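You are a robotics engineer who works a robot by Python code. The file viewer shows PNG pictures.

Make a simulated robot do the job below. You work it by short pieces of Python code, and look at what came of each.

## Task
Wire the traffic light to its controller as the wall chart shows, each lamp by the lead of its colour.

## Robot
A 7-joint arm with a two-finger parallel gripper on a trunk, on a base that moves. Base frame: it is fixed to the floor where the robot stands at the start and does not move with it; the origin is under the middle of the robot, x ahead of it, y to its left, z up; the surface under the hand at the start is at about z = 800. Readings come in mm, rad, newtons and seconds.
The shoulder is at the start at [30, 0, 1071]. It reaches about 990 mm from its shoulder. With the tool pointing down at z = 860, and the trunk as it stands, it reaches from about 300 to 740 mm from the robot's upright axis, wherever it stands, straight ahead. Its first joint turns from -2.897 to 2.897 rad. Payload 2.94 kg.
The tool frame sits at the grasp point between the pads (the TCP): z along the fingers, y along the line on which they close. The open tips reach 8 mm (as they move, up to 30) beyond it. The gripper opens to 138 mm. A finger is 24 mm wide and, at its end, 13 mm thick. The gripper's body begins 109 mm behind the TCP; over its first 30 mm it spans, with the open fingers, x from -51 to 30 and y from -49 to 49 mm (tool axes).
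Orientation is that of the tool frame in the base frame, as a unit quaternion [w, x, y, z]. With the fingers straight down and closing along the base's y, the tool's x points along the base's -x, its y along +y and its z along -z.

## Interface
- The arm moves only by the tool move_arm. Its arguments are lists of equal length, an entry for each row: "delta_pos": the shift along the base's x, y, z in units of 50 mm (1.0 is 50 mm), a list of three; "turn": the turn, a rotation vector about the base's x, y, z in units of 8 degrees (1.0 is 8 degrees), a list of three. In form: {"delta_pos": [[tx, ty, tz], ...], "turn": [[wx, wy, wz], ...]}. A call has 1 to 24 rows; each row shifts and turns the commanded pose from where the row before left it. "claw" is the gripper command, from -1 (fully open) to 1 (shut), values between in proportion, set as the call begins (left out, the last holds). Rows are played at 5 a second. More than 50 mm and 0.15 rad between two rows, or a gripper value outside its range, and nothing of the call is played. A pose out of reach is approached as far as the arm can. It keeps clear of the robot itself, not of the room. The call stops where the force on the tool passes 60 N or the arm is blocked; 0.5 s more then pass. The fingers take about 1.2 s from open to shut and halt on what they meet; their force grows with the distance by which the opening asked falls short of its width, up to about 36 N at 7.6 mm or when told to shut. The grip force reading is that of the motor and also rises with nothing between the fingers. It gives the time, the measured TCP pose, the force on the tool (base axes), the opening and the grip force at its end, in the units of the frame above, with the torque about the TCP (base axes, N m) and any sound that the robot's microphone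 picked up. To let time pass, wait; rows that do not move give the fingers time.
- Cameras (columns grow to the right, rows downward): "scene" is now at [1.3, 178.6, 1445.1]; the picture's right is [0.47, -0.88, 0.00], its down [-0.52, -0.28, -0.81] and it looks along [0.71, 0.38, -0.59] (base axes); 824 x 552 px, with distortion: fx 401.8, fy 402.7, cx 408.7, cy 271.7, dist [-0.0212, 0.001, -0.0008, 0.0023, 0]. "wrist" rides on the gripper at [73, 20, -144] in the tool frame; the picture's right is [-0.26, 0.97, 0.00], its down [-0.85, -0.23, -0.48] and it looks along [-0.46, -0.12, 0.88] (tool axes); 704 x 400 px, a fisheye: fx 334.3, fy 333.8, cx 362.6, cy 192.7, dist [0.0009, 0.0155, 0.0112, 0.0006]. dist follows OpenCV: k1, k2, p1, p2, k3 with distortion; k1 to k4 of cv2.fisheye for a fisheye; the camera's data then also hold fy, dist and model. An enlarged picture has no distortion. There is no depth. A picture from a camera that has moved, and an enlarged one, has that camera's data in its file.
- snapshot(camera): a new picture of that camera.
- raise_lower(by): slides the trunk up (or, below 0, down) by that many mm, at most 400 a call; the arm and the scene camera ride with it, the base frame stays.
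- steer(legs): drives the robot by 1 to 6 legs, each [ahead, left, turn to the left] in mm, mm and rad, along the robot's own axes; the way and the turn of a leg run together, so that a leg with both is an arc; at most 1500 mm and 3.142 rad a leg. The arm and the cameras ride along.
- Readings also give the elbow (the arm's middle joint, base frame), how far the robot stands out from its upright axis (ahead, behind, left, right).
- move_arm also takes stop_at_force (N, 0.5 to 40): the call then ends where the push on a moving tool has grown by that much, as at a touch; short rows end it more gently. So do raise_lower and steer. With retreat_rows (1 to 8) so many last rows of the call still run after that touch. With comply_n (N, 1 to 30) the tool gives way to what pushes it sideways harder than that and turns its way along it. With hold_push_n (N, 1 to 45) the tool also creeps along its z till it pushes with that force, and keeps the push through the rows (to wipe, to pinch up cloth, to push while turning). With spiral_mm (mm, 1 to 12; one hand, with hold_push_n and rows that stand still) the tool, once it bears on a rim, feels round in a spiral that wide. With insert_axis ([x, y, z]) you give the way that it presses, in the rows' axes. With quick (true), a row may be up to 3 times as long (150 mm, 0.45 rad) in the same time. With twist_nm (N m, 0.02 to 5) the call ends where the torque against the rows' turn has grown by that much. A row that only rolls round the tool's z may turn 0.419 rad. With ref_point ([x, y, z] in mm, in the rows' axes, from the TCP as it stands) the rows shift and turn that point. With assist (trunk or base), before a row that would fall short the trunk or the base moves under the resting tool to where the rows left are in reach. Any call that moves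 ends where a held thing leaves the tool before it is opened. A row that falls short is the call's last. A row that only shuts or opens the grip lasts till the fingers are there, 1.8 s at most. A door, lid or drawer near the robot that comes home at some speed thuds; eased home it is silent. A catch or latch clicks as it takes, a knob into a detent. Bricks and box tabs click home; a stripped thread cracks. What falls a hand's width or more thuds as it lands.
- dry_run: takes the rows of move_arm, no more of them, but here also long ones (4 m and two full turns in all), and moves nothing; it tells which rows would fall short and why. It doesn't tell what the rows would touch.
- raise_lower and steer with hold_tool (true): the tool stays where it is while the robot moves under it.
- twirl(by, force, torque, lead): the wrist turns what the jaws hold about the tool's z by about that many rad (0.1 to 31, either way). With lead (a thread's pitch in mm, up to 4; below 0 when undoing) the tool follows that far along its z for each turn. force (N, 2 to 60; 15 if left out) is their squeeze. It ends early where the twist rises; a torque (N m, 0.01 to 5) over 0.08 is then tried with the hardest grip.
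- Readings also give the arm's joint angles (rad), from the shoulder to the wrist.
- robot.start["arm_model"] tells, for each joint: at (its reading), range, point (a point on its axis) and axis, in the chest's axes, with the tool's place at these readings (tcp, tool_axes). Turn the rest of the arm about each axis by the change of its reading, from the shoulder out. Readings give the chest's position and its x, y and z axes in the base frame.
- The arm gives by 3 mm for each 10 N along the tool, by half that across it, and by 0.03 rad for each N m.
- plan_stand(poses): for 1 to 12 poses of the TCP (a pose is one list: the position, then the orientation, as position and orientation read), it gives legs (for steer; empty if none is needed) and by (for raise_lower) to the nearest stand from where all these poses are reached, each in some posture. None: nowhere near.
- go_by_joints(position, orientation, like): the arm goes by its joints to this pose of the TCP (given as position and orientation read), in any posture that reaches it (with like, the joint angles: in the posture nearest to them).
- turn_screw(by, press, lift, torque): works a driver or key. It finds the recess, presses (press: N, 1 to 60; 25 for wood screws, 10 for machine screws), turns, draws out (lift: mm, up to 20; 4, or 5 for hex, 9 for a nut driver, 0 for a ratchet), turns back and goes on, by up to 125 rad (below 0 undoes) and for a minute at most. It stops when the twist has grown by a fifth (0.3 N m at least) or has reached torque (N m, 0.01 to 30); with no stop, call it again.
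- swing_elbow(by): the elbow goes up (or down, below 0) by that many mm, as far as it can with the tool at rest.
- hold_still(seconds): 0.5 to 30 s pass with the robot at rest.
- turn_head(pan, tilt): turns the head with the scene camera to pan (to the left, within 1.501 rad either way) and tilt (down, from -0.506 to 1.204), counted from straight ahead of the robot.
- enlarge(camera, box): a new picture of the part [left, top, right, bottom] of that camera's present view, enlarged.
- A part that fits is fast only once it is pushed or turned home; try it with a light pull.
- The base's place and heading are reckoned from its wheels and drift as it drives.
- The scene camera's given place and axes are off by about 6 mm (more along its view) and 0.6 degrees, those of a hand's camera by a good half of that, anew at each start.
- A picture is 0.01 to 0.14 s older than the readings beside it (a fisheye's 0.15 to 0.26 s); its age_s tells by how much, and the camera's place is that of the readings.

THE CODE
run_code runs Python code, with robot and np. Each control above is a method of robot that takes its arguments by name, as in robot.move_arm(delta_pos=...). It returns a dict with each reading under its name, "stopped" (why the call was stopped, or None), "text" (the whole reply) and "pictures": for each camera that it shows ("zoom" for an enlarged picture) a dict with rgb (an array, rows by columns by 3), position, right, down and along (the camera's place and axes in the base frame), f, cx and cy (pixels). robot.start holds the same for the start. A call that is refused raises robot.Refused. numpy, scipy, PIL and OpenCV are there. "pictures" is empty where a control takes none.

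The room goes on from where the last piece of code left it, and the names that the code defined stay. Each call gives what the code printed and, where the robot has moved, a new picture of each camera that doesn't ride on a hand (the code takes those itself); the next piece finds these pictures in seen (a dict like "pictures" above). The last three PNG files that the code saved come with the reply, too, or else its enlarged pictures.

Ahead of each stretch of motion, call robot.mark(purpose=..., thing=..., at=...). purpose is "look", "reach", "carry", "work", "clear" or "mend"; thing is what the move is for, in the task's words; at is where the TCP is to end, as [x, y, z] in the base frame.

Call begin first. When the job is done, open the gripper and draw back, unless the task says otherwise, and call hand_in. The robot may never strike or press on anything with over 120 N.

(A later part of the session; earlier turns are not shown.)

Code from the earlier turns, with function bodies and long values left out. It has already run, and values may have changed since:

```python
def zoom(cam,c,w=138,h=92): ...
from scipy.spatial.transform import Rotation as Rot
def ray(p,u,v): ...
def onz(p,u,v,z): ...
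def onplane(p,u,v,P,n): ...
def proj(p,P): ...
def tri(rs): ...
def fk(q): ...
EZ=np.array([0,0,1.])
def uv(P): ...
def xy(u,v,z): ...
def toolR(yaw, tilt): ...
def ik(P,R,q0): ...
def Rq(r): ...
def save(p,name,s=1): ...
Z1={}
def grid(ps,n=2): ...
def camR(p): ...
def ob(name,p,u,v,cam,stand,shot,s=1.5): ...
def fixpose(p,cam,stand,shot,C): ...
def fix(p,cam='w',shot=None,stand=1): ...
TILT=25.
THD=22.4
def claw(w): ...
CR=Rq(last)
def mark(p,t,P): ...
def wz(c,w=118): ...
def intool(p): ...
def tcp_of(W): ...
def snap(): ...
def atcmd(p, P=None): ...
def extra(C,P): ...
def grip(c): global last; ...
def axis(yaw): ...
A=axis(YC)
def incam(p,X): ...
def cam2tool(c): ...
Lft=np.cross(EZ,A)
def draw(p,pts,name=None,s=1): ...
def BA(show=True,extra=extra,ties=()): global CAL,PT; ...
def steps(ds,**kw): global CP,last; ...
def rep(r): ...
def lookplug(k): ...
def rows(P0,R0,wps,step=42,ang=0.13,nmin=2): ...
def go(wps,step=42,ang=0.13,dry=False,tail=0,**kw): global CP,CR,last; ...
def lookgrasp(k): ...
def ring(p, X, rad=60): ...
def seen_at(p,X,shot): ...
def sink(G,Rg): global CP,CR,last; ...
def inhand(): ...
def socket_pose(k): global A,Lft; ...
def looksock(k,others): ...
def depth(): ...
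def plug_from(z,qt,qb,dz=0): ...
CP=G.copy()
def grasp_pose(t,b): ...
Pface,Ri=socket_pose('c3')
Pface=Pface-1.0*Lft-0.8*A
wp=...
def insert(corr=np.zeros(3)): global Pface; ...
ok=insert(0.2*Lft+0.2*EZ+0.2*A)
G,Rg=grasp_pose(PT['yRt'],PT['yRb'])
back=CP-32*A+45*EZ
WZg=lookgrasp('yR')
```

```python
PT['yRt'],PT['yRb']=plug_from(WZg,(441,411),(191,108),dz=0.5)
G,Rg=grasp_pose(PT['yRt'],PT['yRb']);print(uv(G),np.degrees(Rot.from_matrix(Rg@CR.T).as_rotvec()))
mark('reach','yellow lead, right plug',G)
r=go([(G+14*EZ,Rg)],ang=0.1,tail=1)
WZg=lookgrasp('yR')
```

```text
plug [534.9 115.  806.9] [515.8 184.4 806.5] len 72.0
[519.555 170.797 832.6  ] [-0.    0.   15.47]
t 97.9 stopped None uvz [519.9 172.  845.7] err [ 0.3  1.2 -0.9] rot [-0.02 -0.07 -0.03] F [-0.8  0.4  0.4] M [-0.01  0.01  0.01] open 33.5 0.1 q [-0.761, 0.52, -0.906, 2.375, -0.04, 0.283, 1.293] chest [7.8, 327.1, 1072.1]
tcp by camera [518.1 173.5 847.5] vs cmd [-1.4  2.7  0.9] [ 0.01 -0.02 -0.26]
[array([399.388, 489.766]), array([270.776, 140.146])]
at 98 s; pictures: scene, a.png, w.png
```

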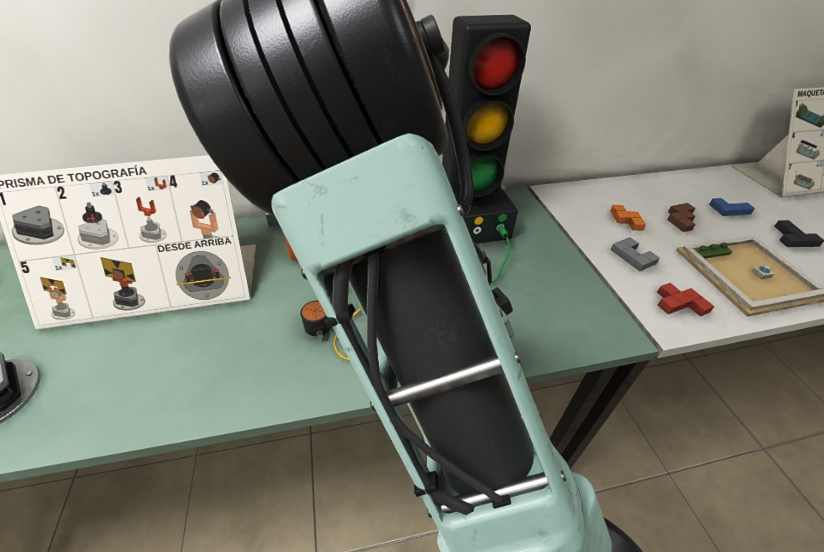

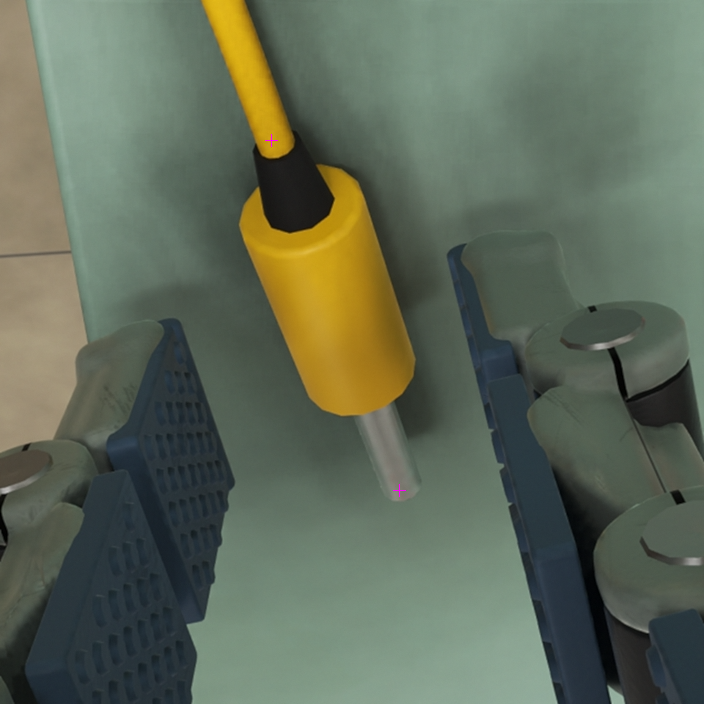

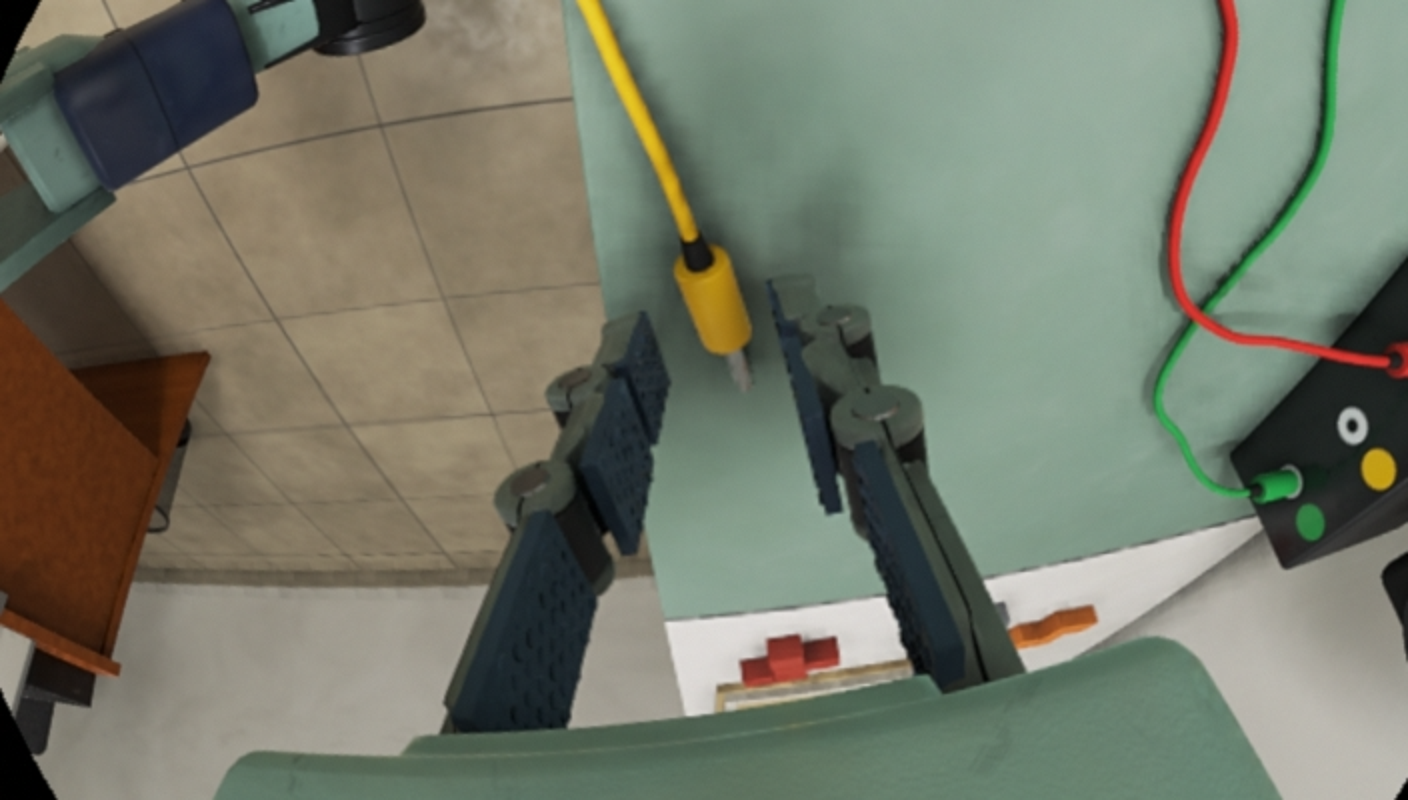

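```python
G,Rg=grasp_pose(*plug_from(WZg,(404,493),(275,145),dz=0.5));print(uv(G))
assert np.linalg.norm((G-CP)[:2])<5
sink(G,Rg);grip(1);zh=inhand()
```

```text
plug [536.  114.1 806.9] [516.2 183.6 806.5] len 72.3
[520.113 169.927 832.6  ]
t 99.1 stopped None uvz [520.5 170.5 833.8] err [0.4 0.6 1.2] rot [ 0.05  0.06 -0.24] F [-0.  -1.1 -1.1] M [0.01 0.01 0.02] open 33.5 0.0 q [-0.717, 0.552, -0.859, 2.381, -0.023, 0.239, 1.283] chest [7.8, 327.1, 1072.1]
t 99.9 stopped None uvz [520.5 170.5 833.7] err [0.4 0.6 1.1] rot [ 0.05  0.06 -0.24] F [-0.3 -0.1  0.8] M [ 0.01 -0.01 -0.02] open 15.8 35.7 q [-0.717, 0.552, -0.859, 2.381, -0.024, 0.239, 1.283] chest [7.8, 327.0, 1072.1]
    mean force [ 0.2 -0.  -0.2]
cell 704 704
at 100 s; pictures: scene, a.png
```

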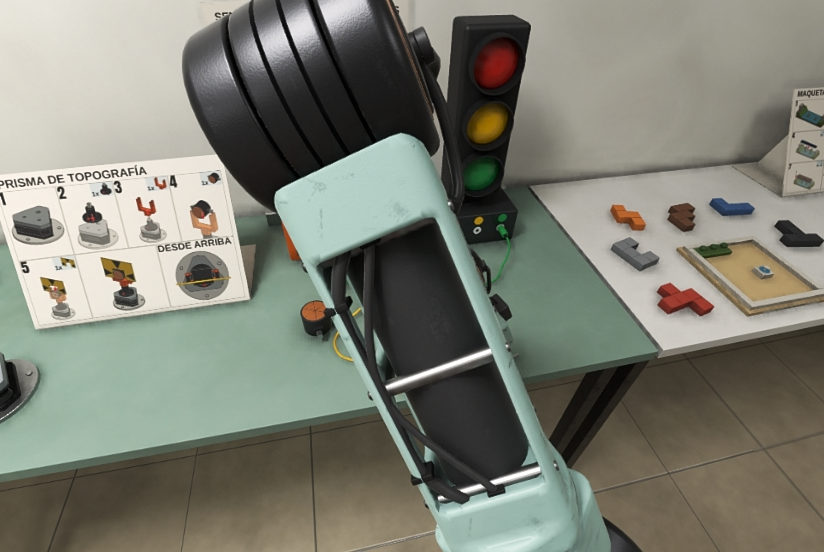

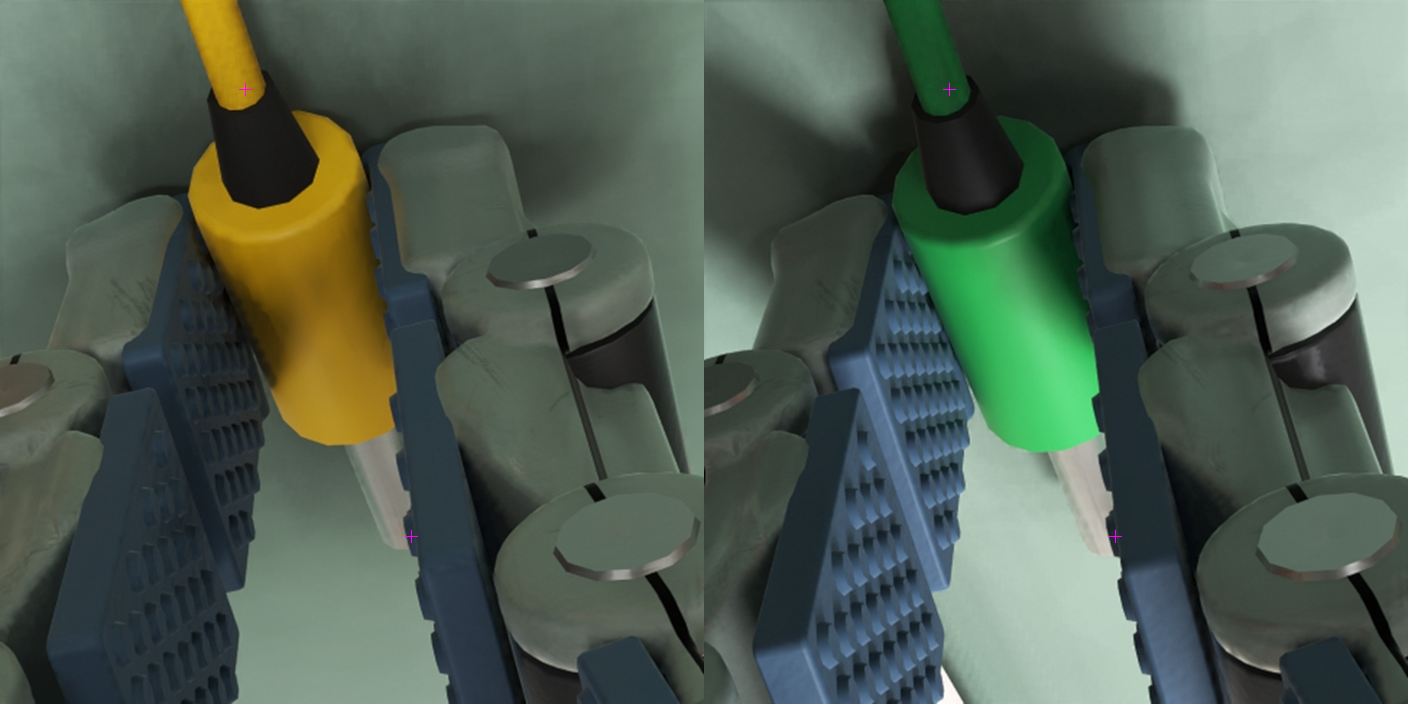

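```python
Pface,Ri=socket_pose('ly');Pface=Pface-0.4*A+0.6*EZ
mark('carry','yellow lead, right plug to the yellow socket of the traffic light',Pface+30*A)
r=go([(CP+xy(12,-8,50),CR),(Pface-52*A+20*EZ,Ri),(Pface-22*A,Ri,18),(Pface-9*A,Ri,12)],step=28,tail=2)
zs_,found=looksock('ly',[])
save(zoom('scene',(480,240),90,60),'b.png')
```

```text
t 103.8 stopped None uvz [804.7  88.4 869.2] err [-0.4  0.6 -0.8] rot [ 0.01 -0.1   0.11] F [ 0.2  0.9 -1. ] M [-0.01 -0.01 -0.02] open 15.8 36.0 q [0.569, 0.784, 0.29, 1.482, -0.07, 0.492, -0.36] chest [7.8, 327.1, 1072.1]
    mean force [-0.1 -0.1 -0.2]
tcp by camera [806.1  89.5 871. ] vs cmd [1.  1.7 1. ] [-0.06 -0.2  -0.01]
[array([391.325, 438.528]), array([380.416, 413.811]), array([395.512, 453.876])]
cell 704 704
at 104 s; pictures: scene, a.png, w.png, b.png
```

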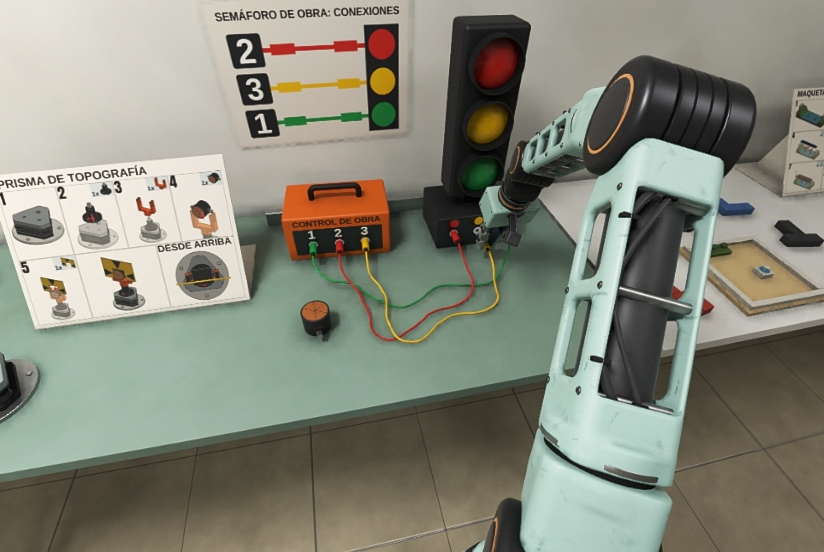

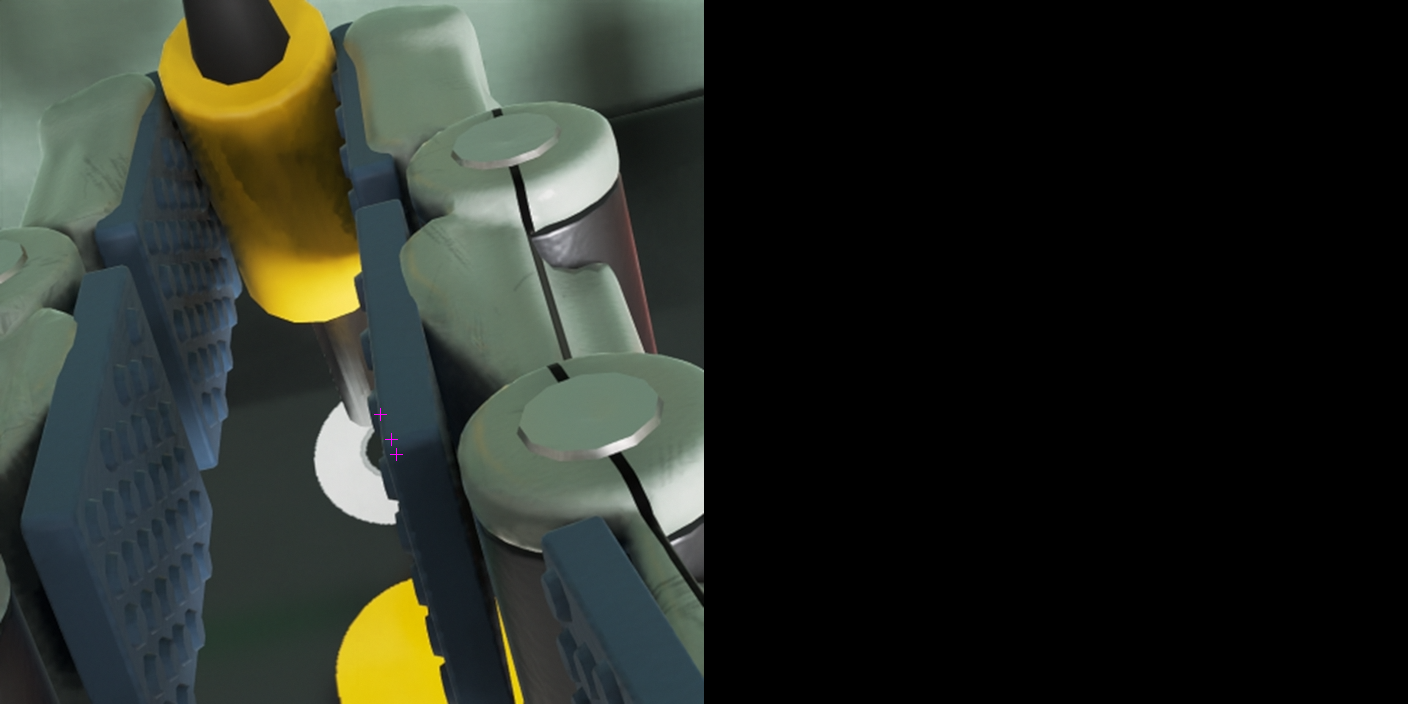

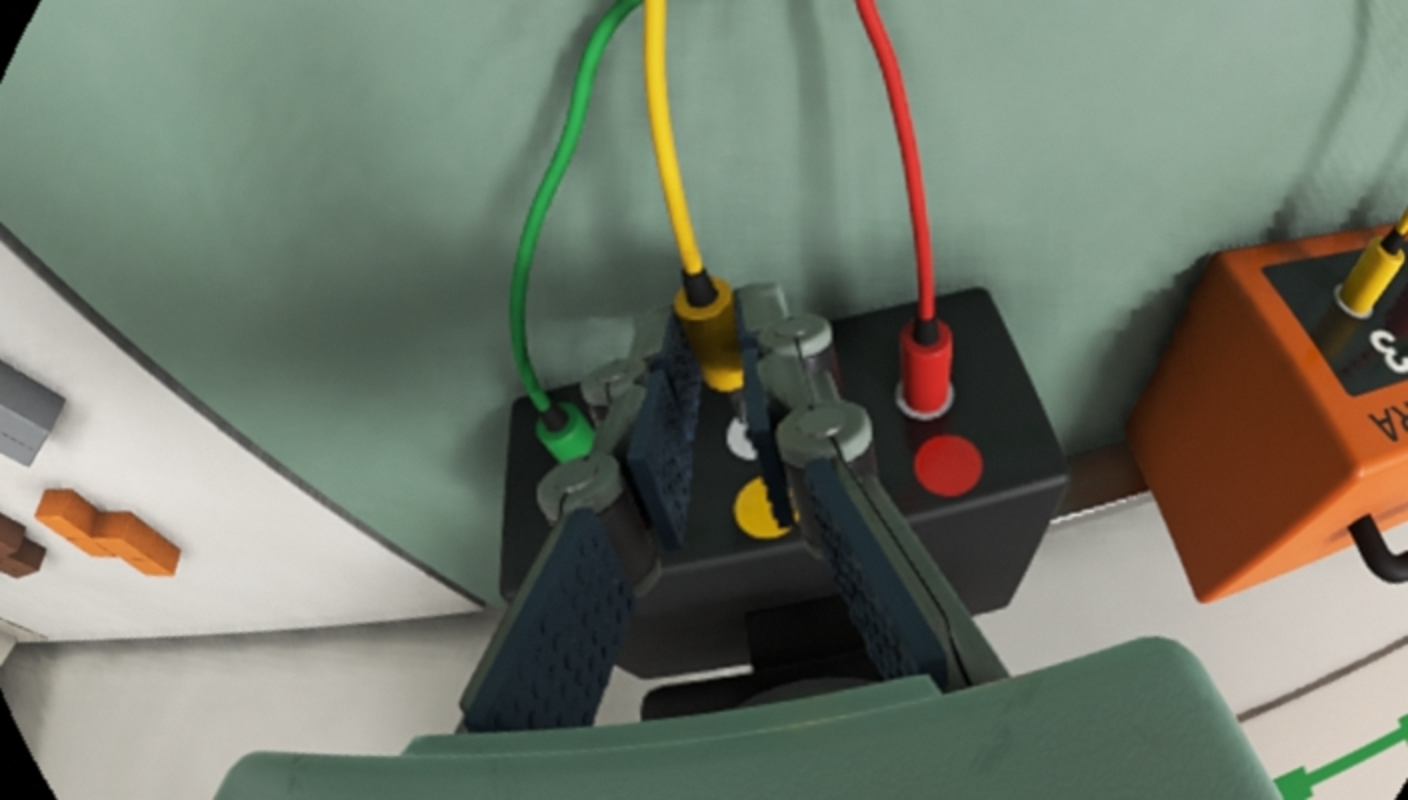

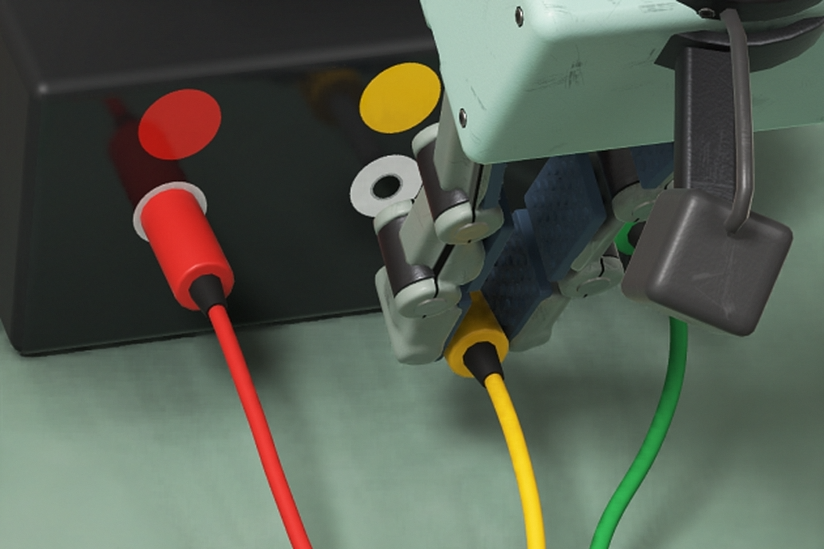

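```python
mark('work','yellow lead, right plug into the yellow socket of the traffic light',Pface+30*A)
ok=insert(0.45*Lft+0.3*A);print(ok)
save(wz((370,200),118),'a.png');save(zoom('scene',(480,240),90,60),'b.png')
```

```text
t 105.4 stopped None uvz [822.9  89.7 869.7] err [-0.5  1.3 -0.3] rot [-0.06 -0.08 -0.14] F [ 0.8 -0.9 -0.3] M [-0.03  0.01 -0.01] open 15.8 35.4 q [0.539, 0.822, 0.278, 1.403, -0.073, 0.527, -0.344] chest [7.8, 327.0, 1072.1]
depth 8.471376011953735
t 107.6 stopped None uvz [843.2  88.4 869.8] err [-5.7 -0.1 -0.2] rot [-0.02  0.5   0.19] F [-10.1   0.9   0.8] M [0.03 0.19 0.04] open 15.8 35.4 q [0.504, 0.881, 0.262, 1.283, -0.08, 0.597, -0.33] chest [6.3, 328.1, 1072.5]
    mean force [-9.7  0.6  1.6]
    heard snap
depth 28.82334101779976
t 108.7 stopped None uvz [843.   88.6 869.8] err [ 0.4  0.1 -0.2] rot [-0.21 -0.17 -0.06] F [ 4.3 -2.  -1.2] M [-0.02 -0.1   0.  ] open 15.8 36.1 q [0.511, 0.869, 0.267, 1.309, -0.079, 0.567, -0.333] chest [7.9, 327.9, 1072.8]
    mean force [ 2.4 -0.4 -2.1]
depth 28.546579590962928 pull 2.394804534866436
True
at 109 s; pictures: scene, a.png, b.png
```

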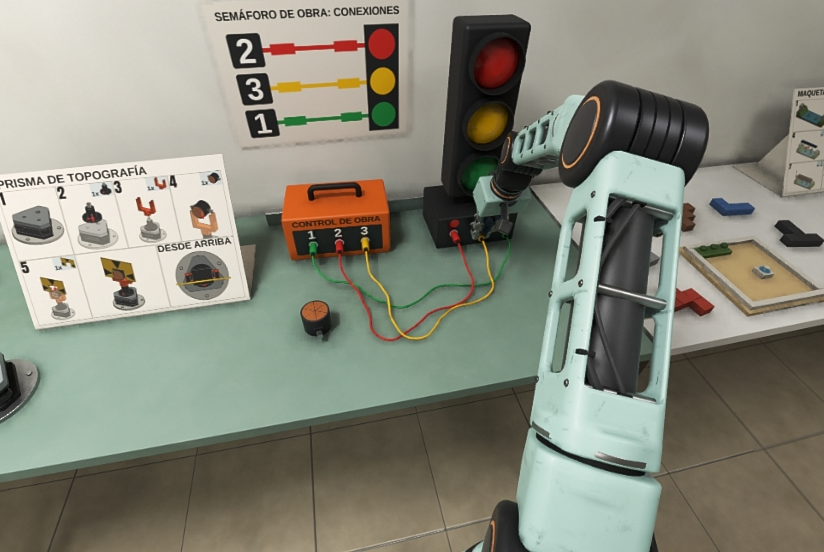

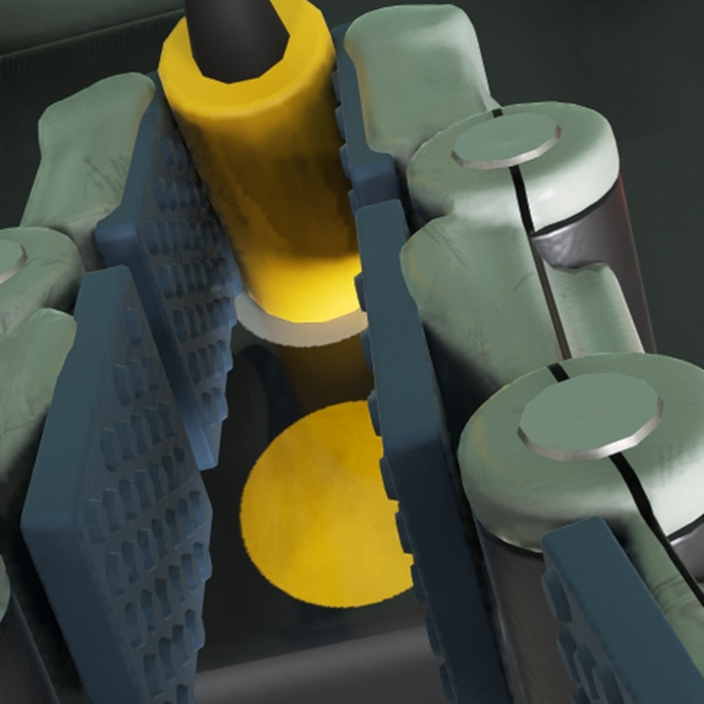

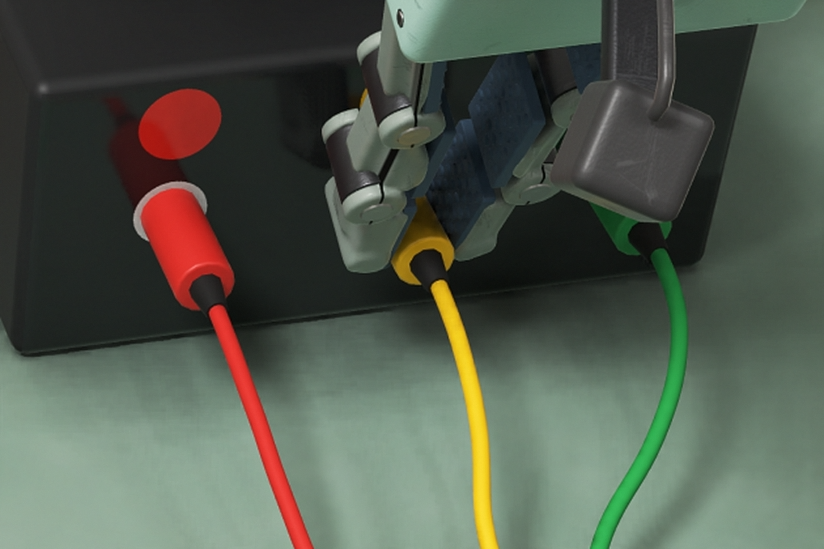

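```python
def plugmarks(p,ks):
    pts=[]
    for k in ks:
        a=axis(THD+(-3.2 if k[0]=='c' else 0.4))
        pts+=[proj(p,PT[k]-42*a),proj(p,PT[k]+8*EZ)]
    return pts
za=zoom('scene',(480,236),70,46);zb=zoom('scene',(339,246),70,46)
save(draw(za,plugmarks(fix(za,'s','s1'),['lr','ly','lg'])),'a.png',1.8);save(draw(zb,plugmarks(fix(zb,'s','s1'),['c1','c2','c3'])),'b.png',1.8)
save(grid([wz((362,180),90),wz((475,165),90)]),'c.png')
```

```text
cell 704 704
at 109 s; pictures: a.png, b.png, c.png
```

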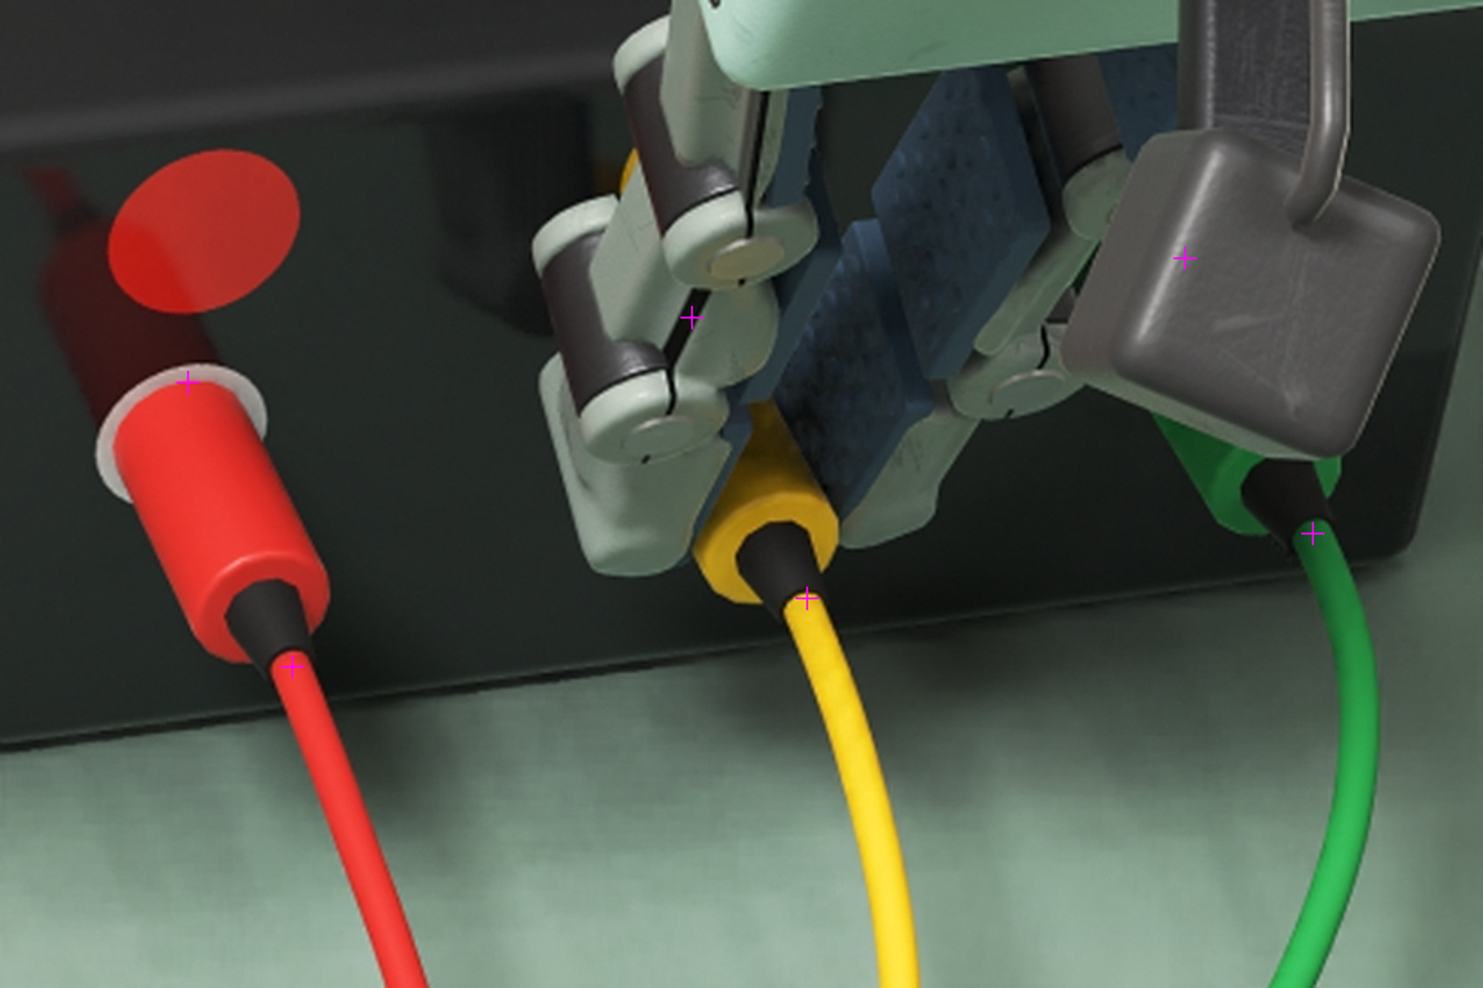

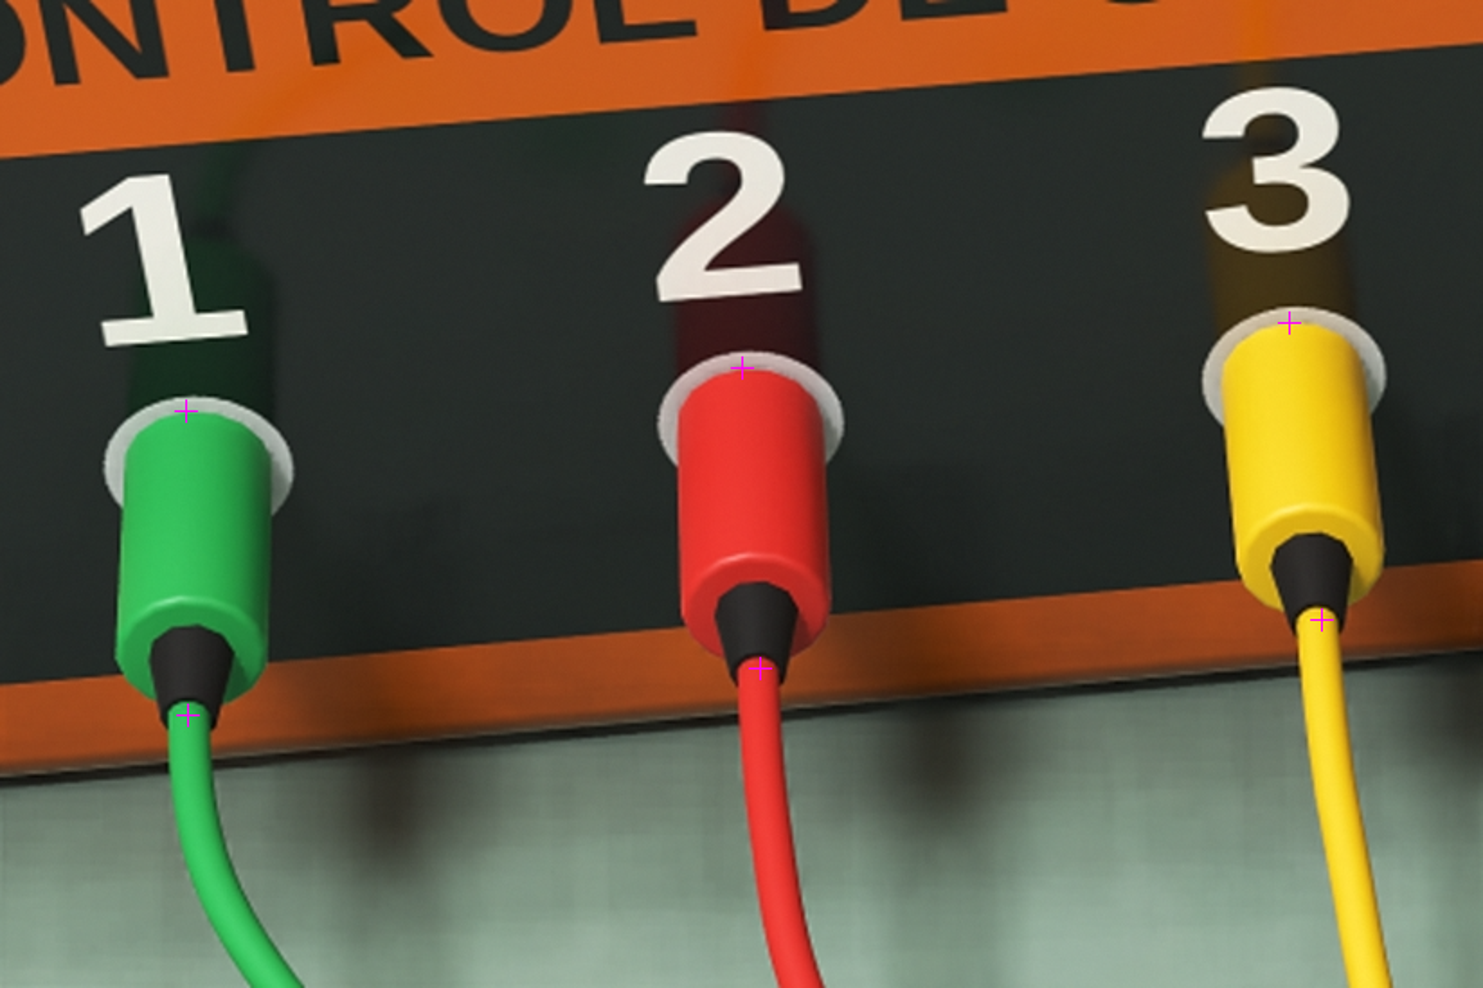

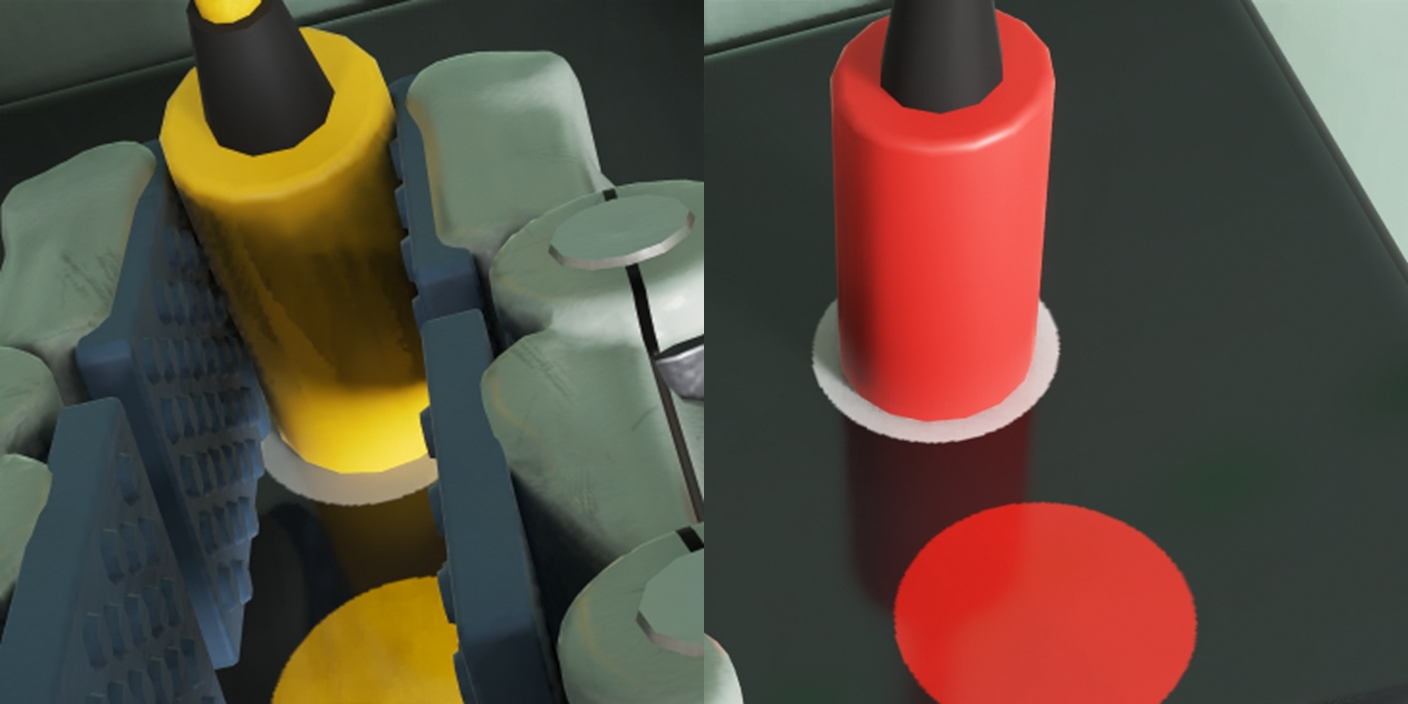

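```python
r=steps([3*A,3*A,2*A,1.5*A,1*A,0*A,0*A],stop_at_force=24);print('depth',depth())
save(grid([wz((362,180),90),wz((475,165),90)]),'c.png')
za=zoom('scene',(480,236),70,46);save(draw(za,plugmarks(fix(za,'s','s1'),['lr','ly','lg'])),'a.png',1.8)
```

```text
t 110.3 stopped None uvz [844.4  88.2 869.6] err [-8.6 -0.4 -0.4] rot [-0.01  1.1   0.17] F [-18.3   0.5   1.7] M [0.09 0.34 0.05] open 15.8 35.3 q [0.499, 0.89, 0.26, 1.262, -0.082, 0.62, -0.33] chest [6.6, 327.3, 1071.4]
    mean force [-17.    0.8   2.7]
depth 30.007567933612158
cell 704 704
at 110 s; pictures: scene, c.png, a.png
```

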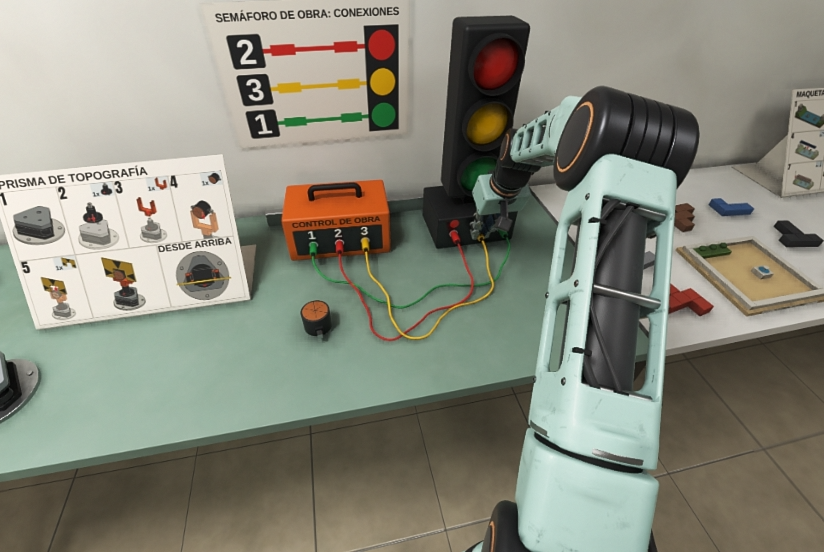

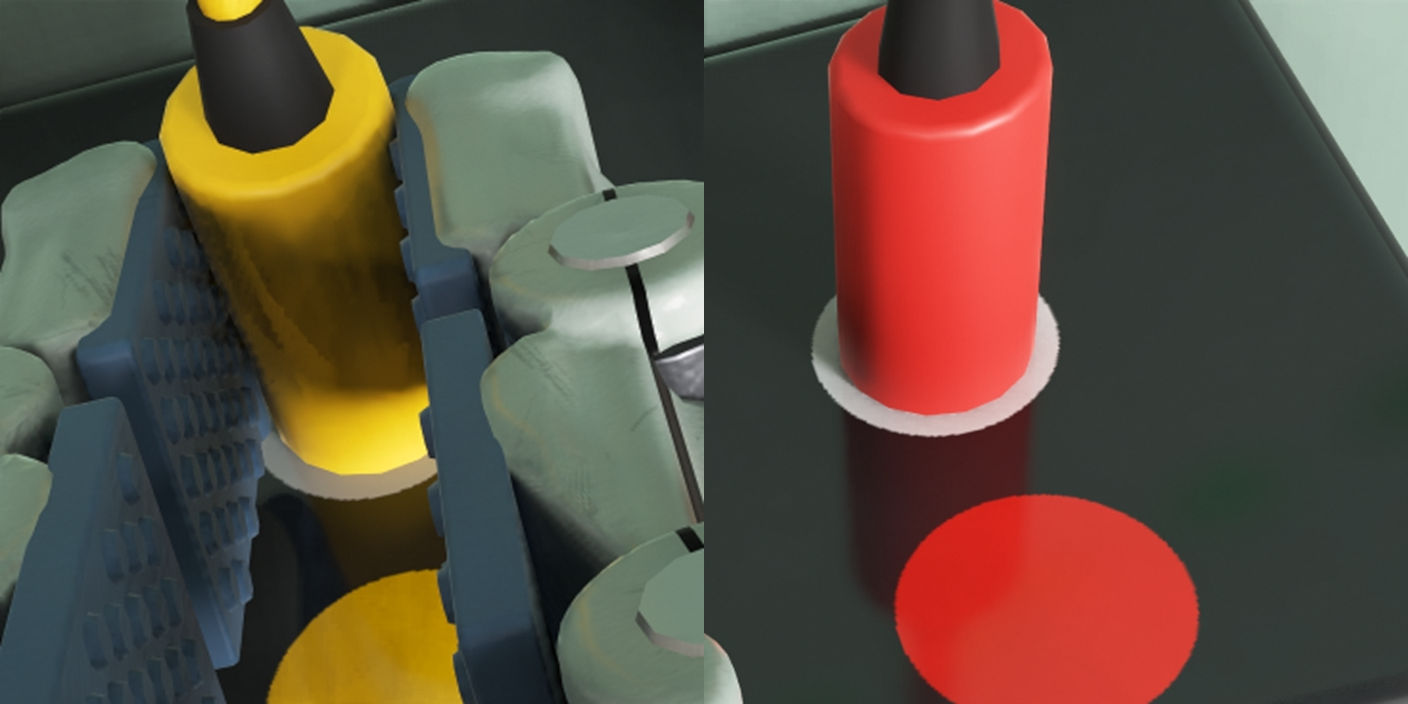

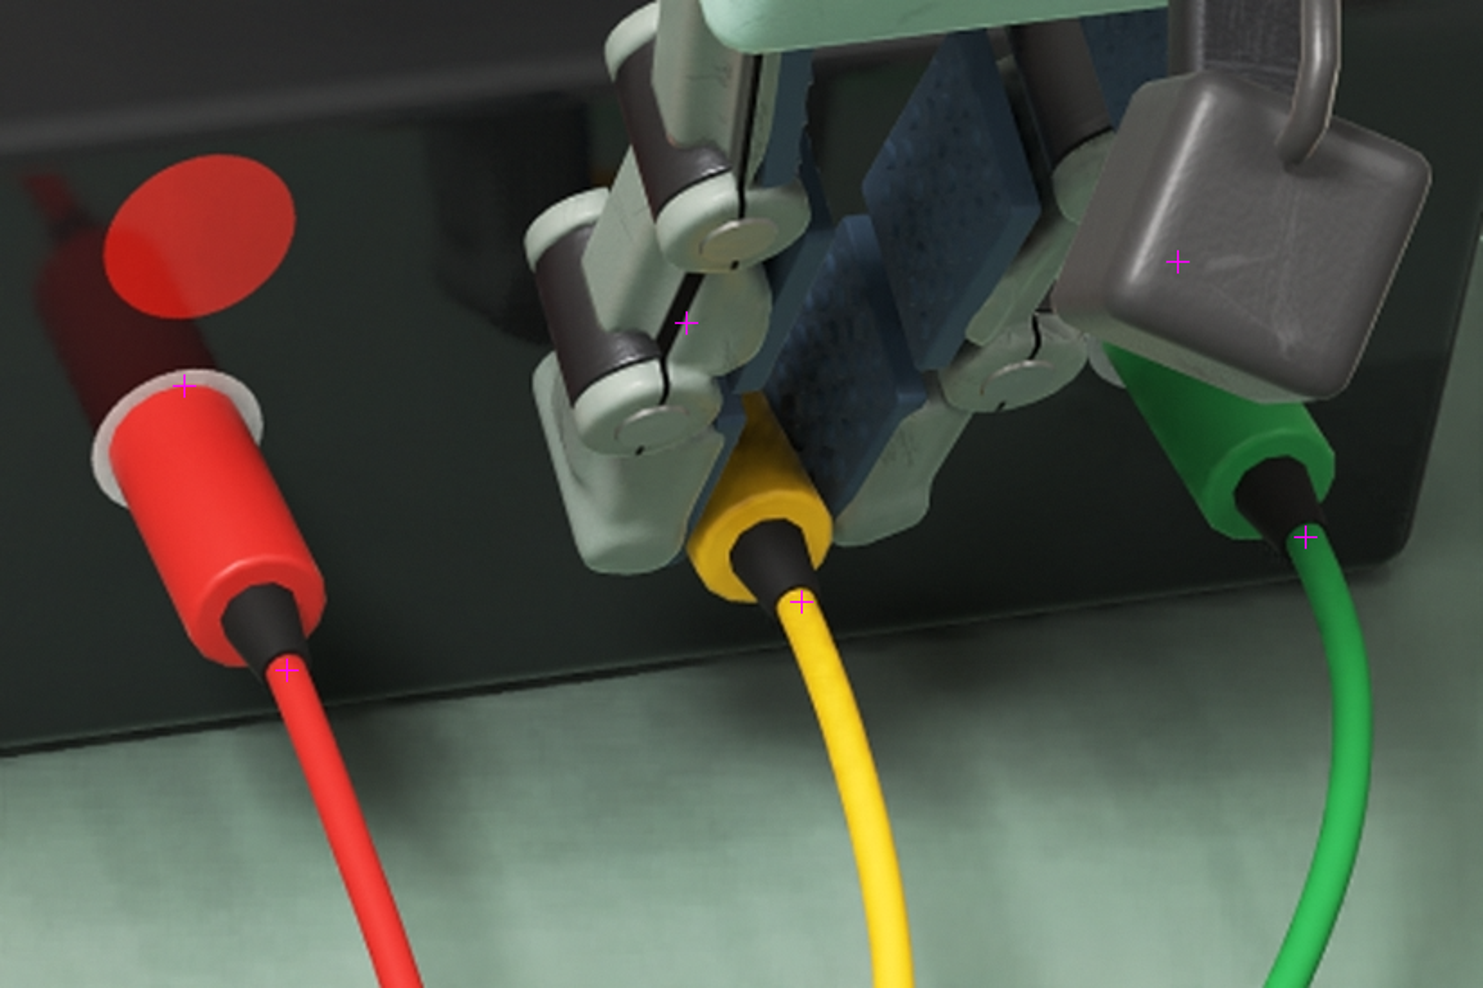

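```python
r=steps([-3.5*A,-3.5*A,-2*A,-0.8*A,0*A,0*A]);f=np.array(r['mean force'])@A;print('depth',depth(),'pull',f)
assert f>1 and depth()>28.8
back=CP-32*A+45*EZ;end=xy(660,40,1020)
mark('clear','yellow lead, right plug',end)
grip(claw(34))
r=go([(back,CR,25),(end,CR)],tail=0)
grip(-1)
za=zoom('scene',(480,236),70,46);zb=zoom('scene',(339,246),70,46)
save(grid([draw(za,plugmarks(fix(za,'s','s1'),['lr','ly','lg'])),draw(zb,plugmarks(fix(zb,'s','s1'),['c1','c2','c3'])),zoom('scene',(290,312)),Z1['gL']]),'a.png')
W=snap();save(W,'w.png',2)
save(wz(proj(fix(W),PT['ly']-20*A),160),'b.png')
```

```text
t 111.6 stopped None uvz [844.   90.4 868.2] err [ 0.8  1.9 -1.8] rot [-0.13 -0.18  0.08] F [ 2.8 -1.1 -0.2] M [0.01 0.01 0.03] open 15.8 35.4 q [0.51, 0.871, 0.267, 1.306, -0.077, 0.571, -0.335] chest [7.7, 327.2, 1071.6]
    mean force [ 2.3 -0.8 -0.7]
depth 29.633743706680814 pull 2.292779883207931
t 112.4 stopped None uvz [842.9  90.  869.8] err [-0.3  1.5 -0.2] rot [-0.13 -0.18  0.08] F [0.4 0.1 0.2] M [ 0.02 -0.03 -0.03] open 33.6 0.1 q [0.511, 0.869, 0.267, 1.309, -0.077, 0.569, -0.335] chest [7.4, 327.1, 1071.6]
    mean force [ 0.9 -0.2 -0.3]
t 114.7 stopped None uvz [ 658.2   40.7 1019.5] err [-1.8  0.7 -0.5] rot [-0.1  -0.08  0.08] F [-0.6 -0.8  0.5] M [ 0.    0.   -0.02] open 33.6 0.0 q [0.944, 0.325, 0.433, 1.775, 0.148, 0.702, -0.665] chest [7.4, 327.2, 1071.6]
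t 116.0 stopped None uvz [ 660.7   41.7 1021.2] err [0.7 1.7 1.2] rot [-0.1  -0.08  0.08] F [ 0.1  1.7 -0.1] M [ 0.01 -0.01 -0.01] open 138.1 0.0 q [0.942, 0.325, 0.431, 1.773, 0.147, 0.703, -0.663] chest [7.5, 327.1, 1071.6]
    mean force [-0.1 -0.   0. ]
cell 824 549
tcp by camera [ 661.    41.  1021.2] vs cmd [1.  1.  1.2] [-0.06 -0.1  -0.1 ]
at 116 s; pictures: scene, a.png, w.png, b.png
```

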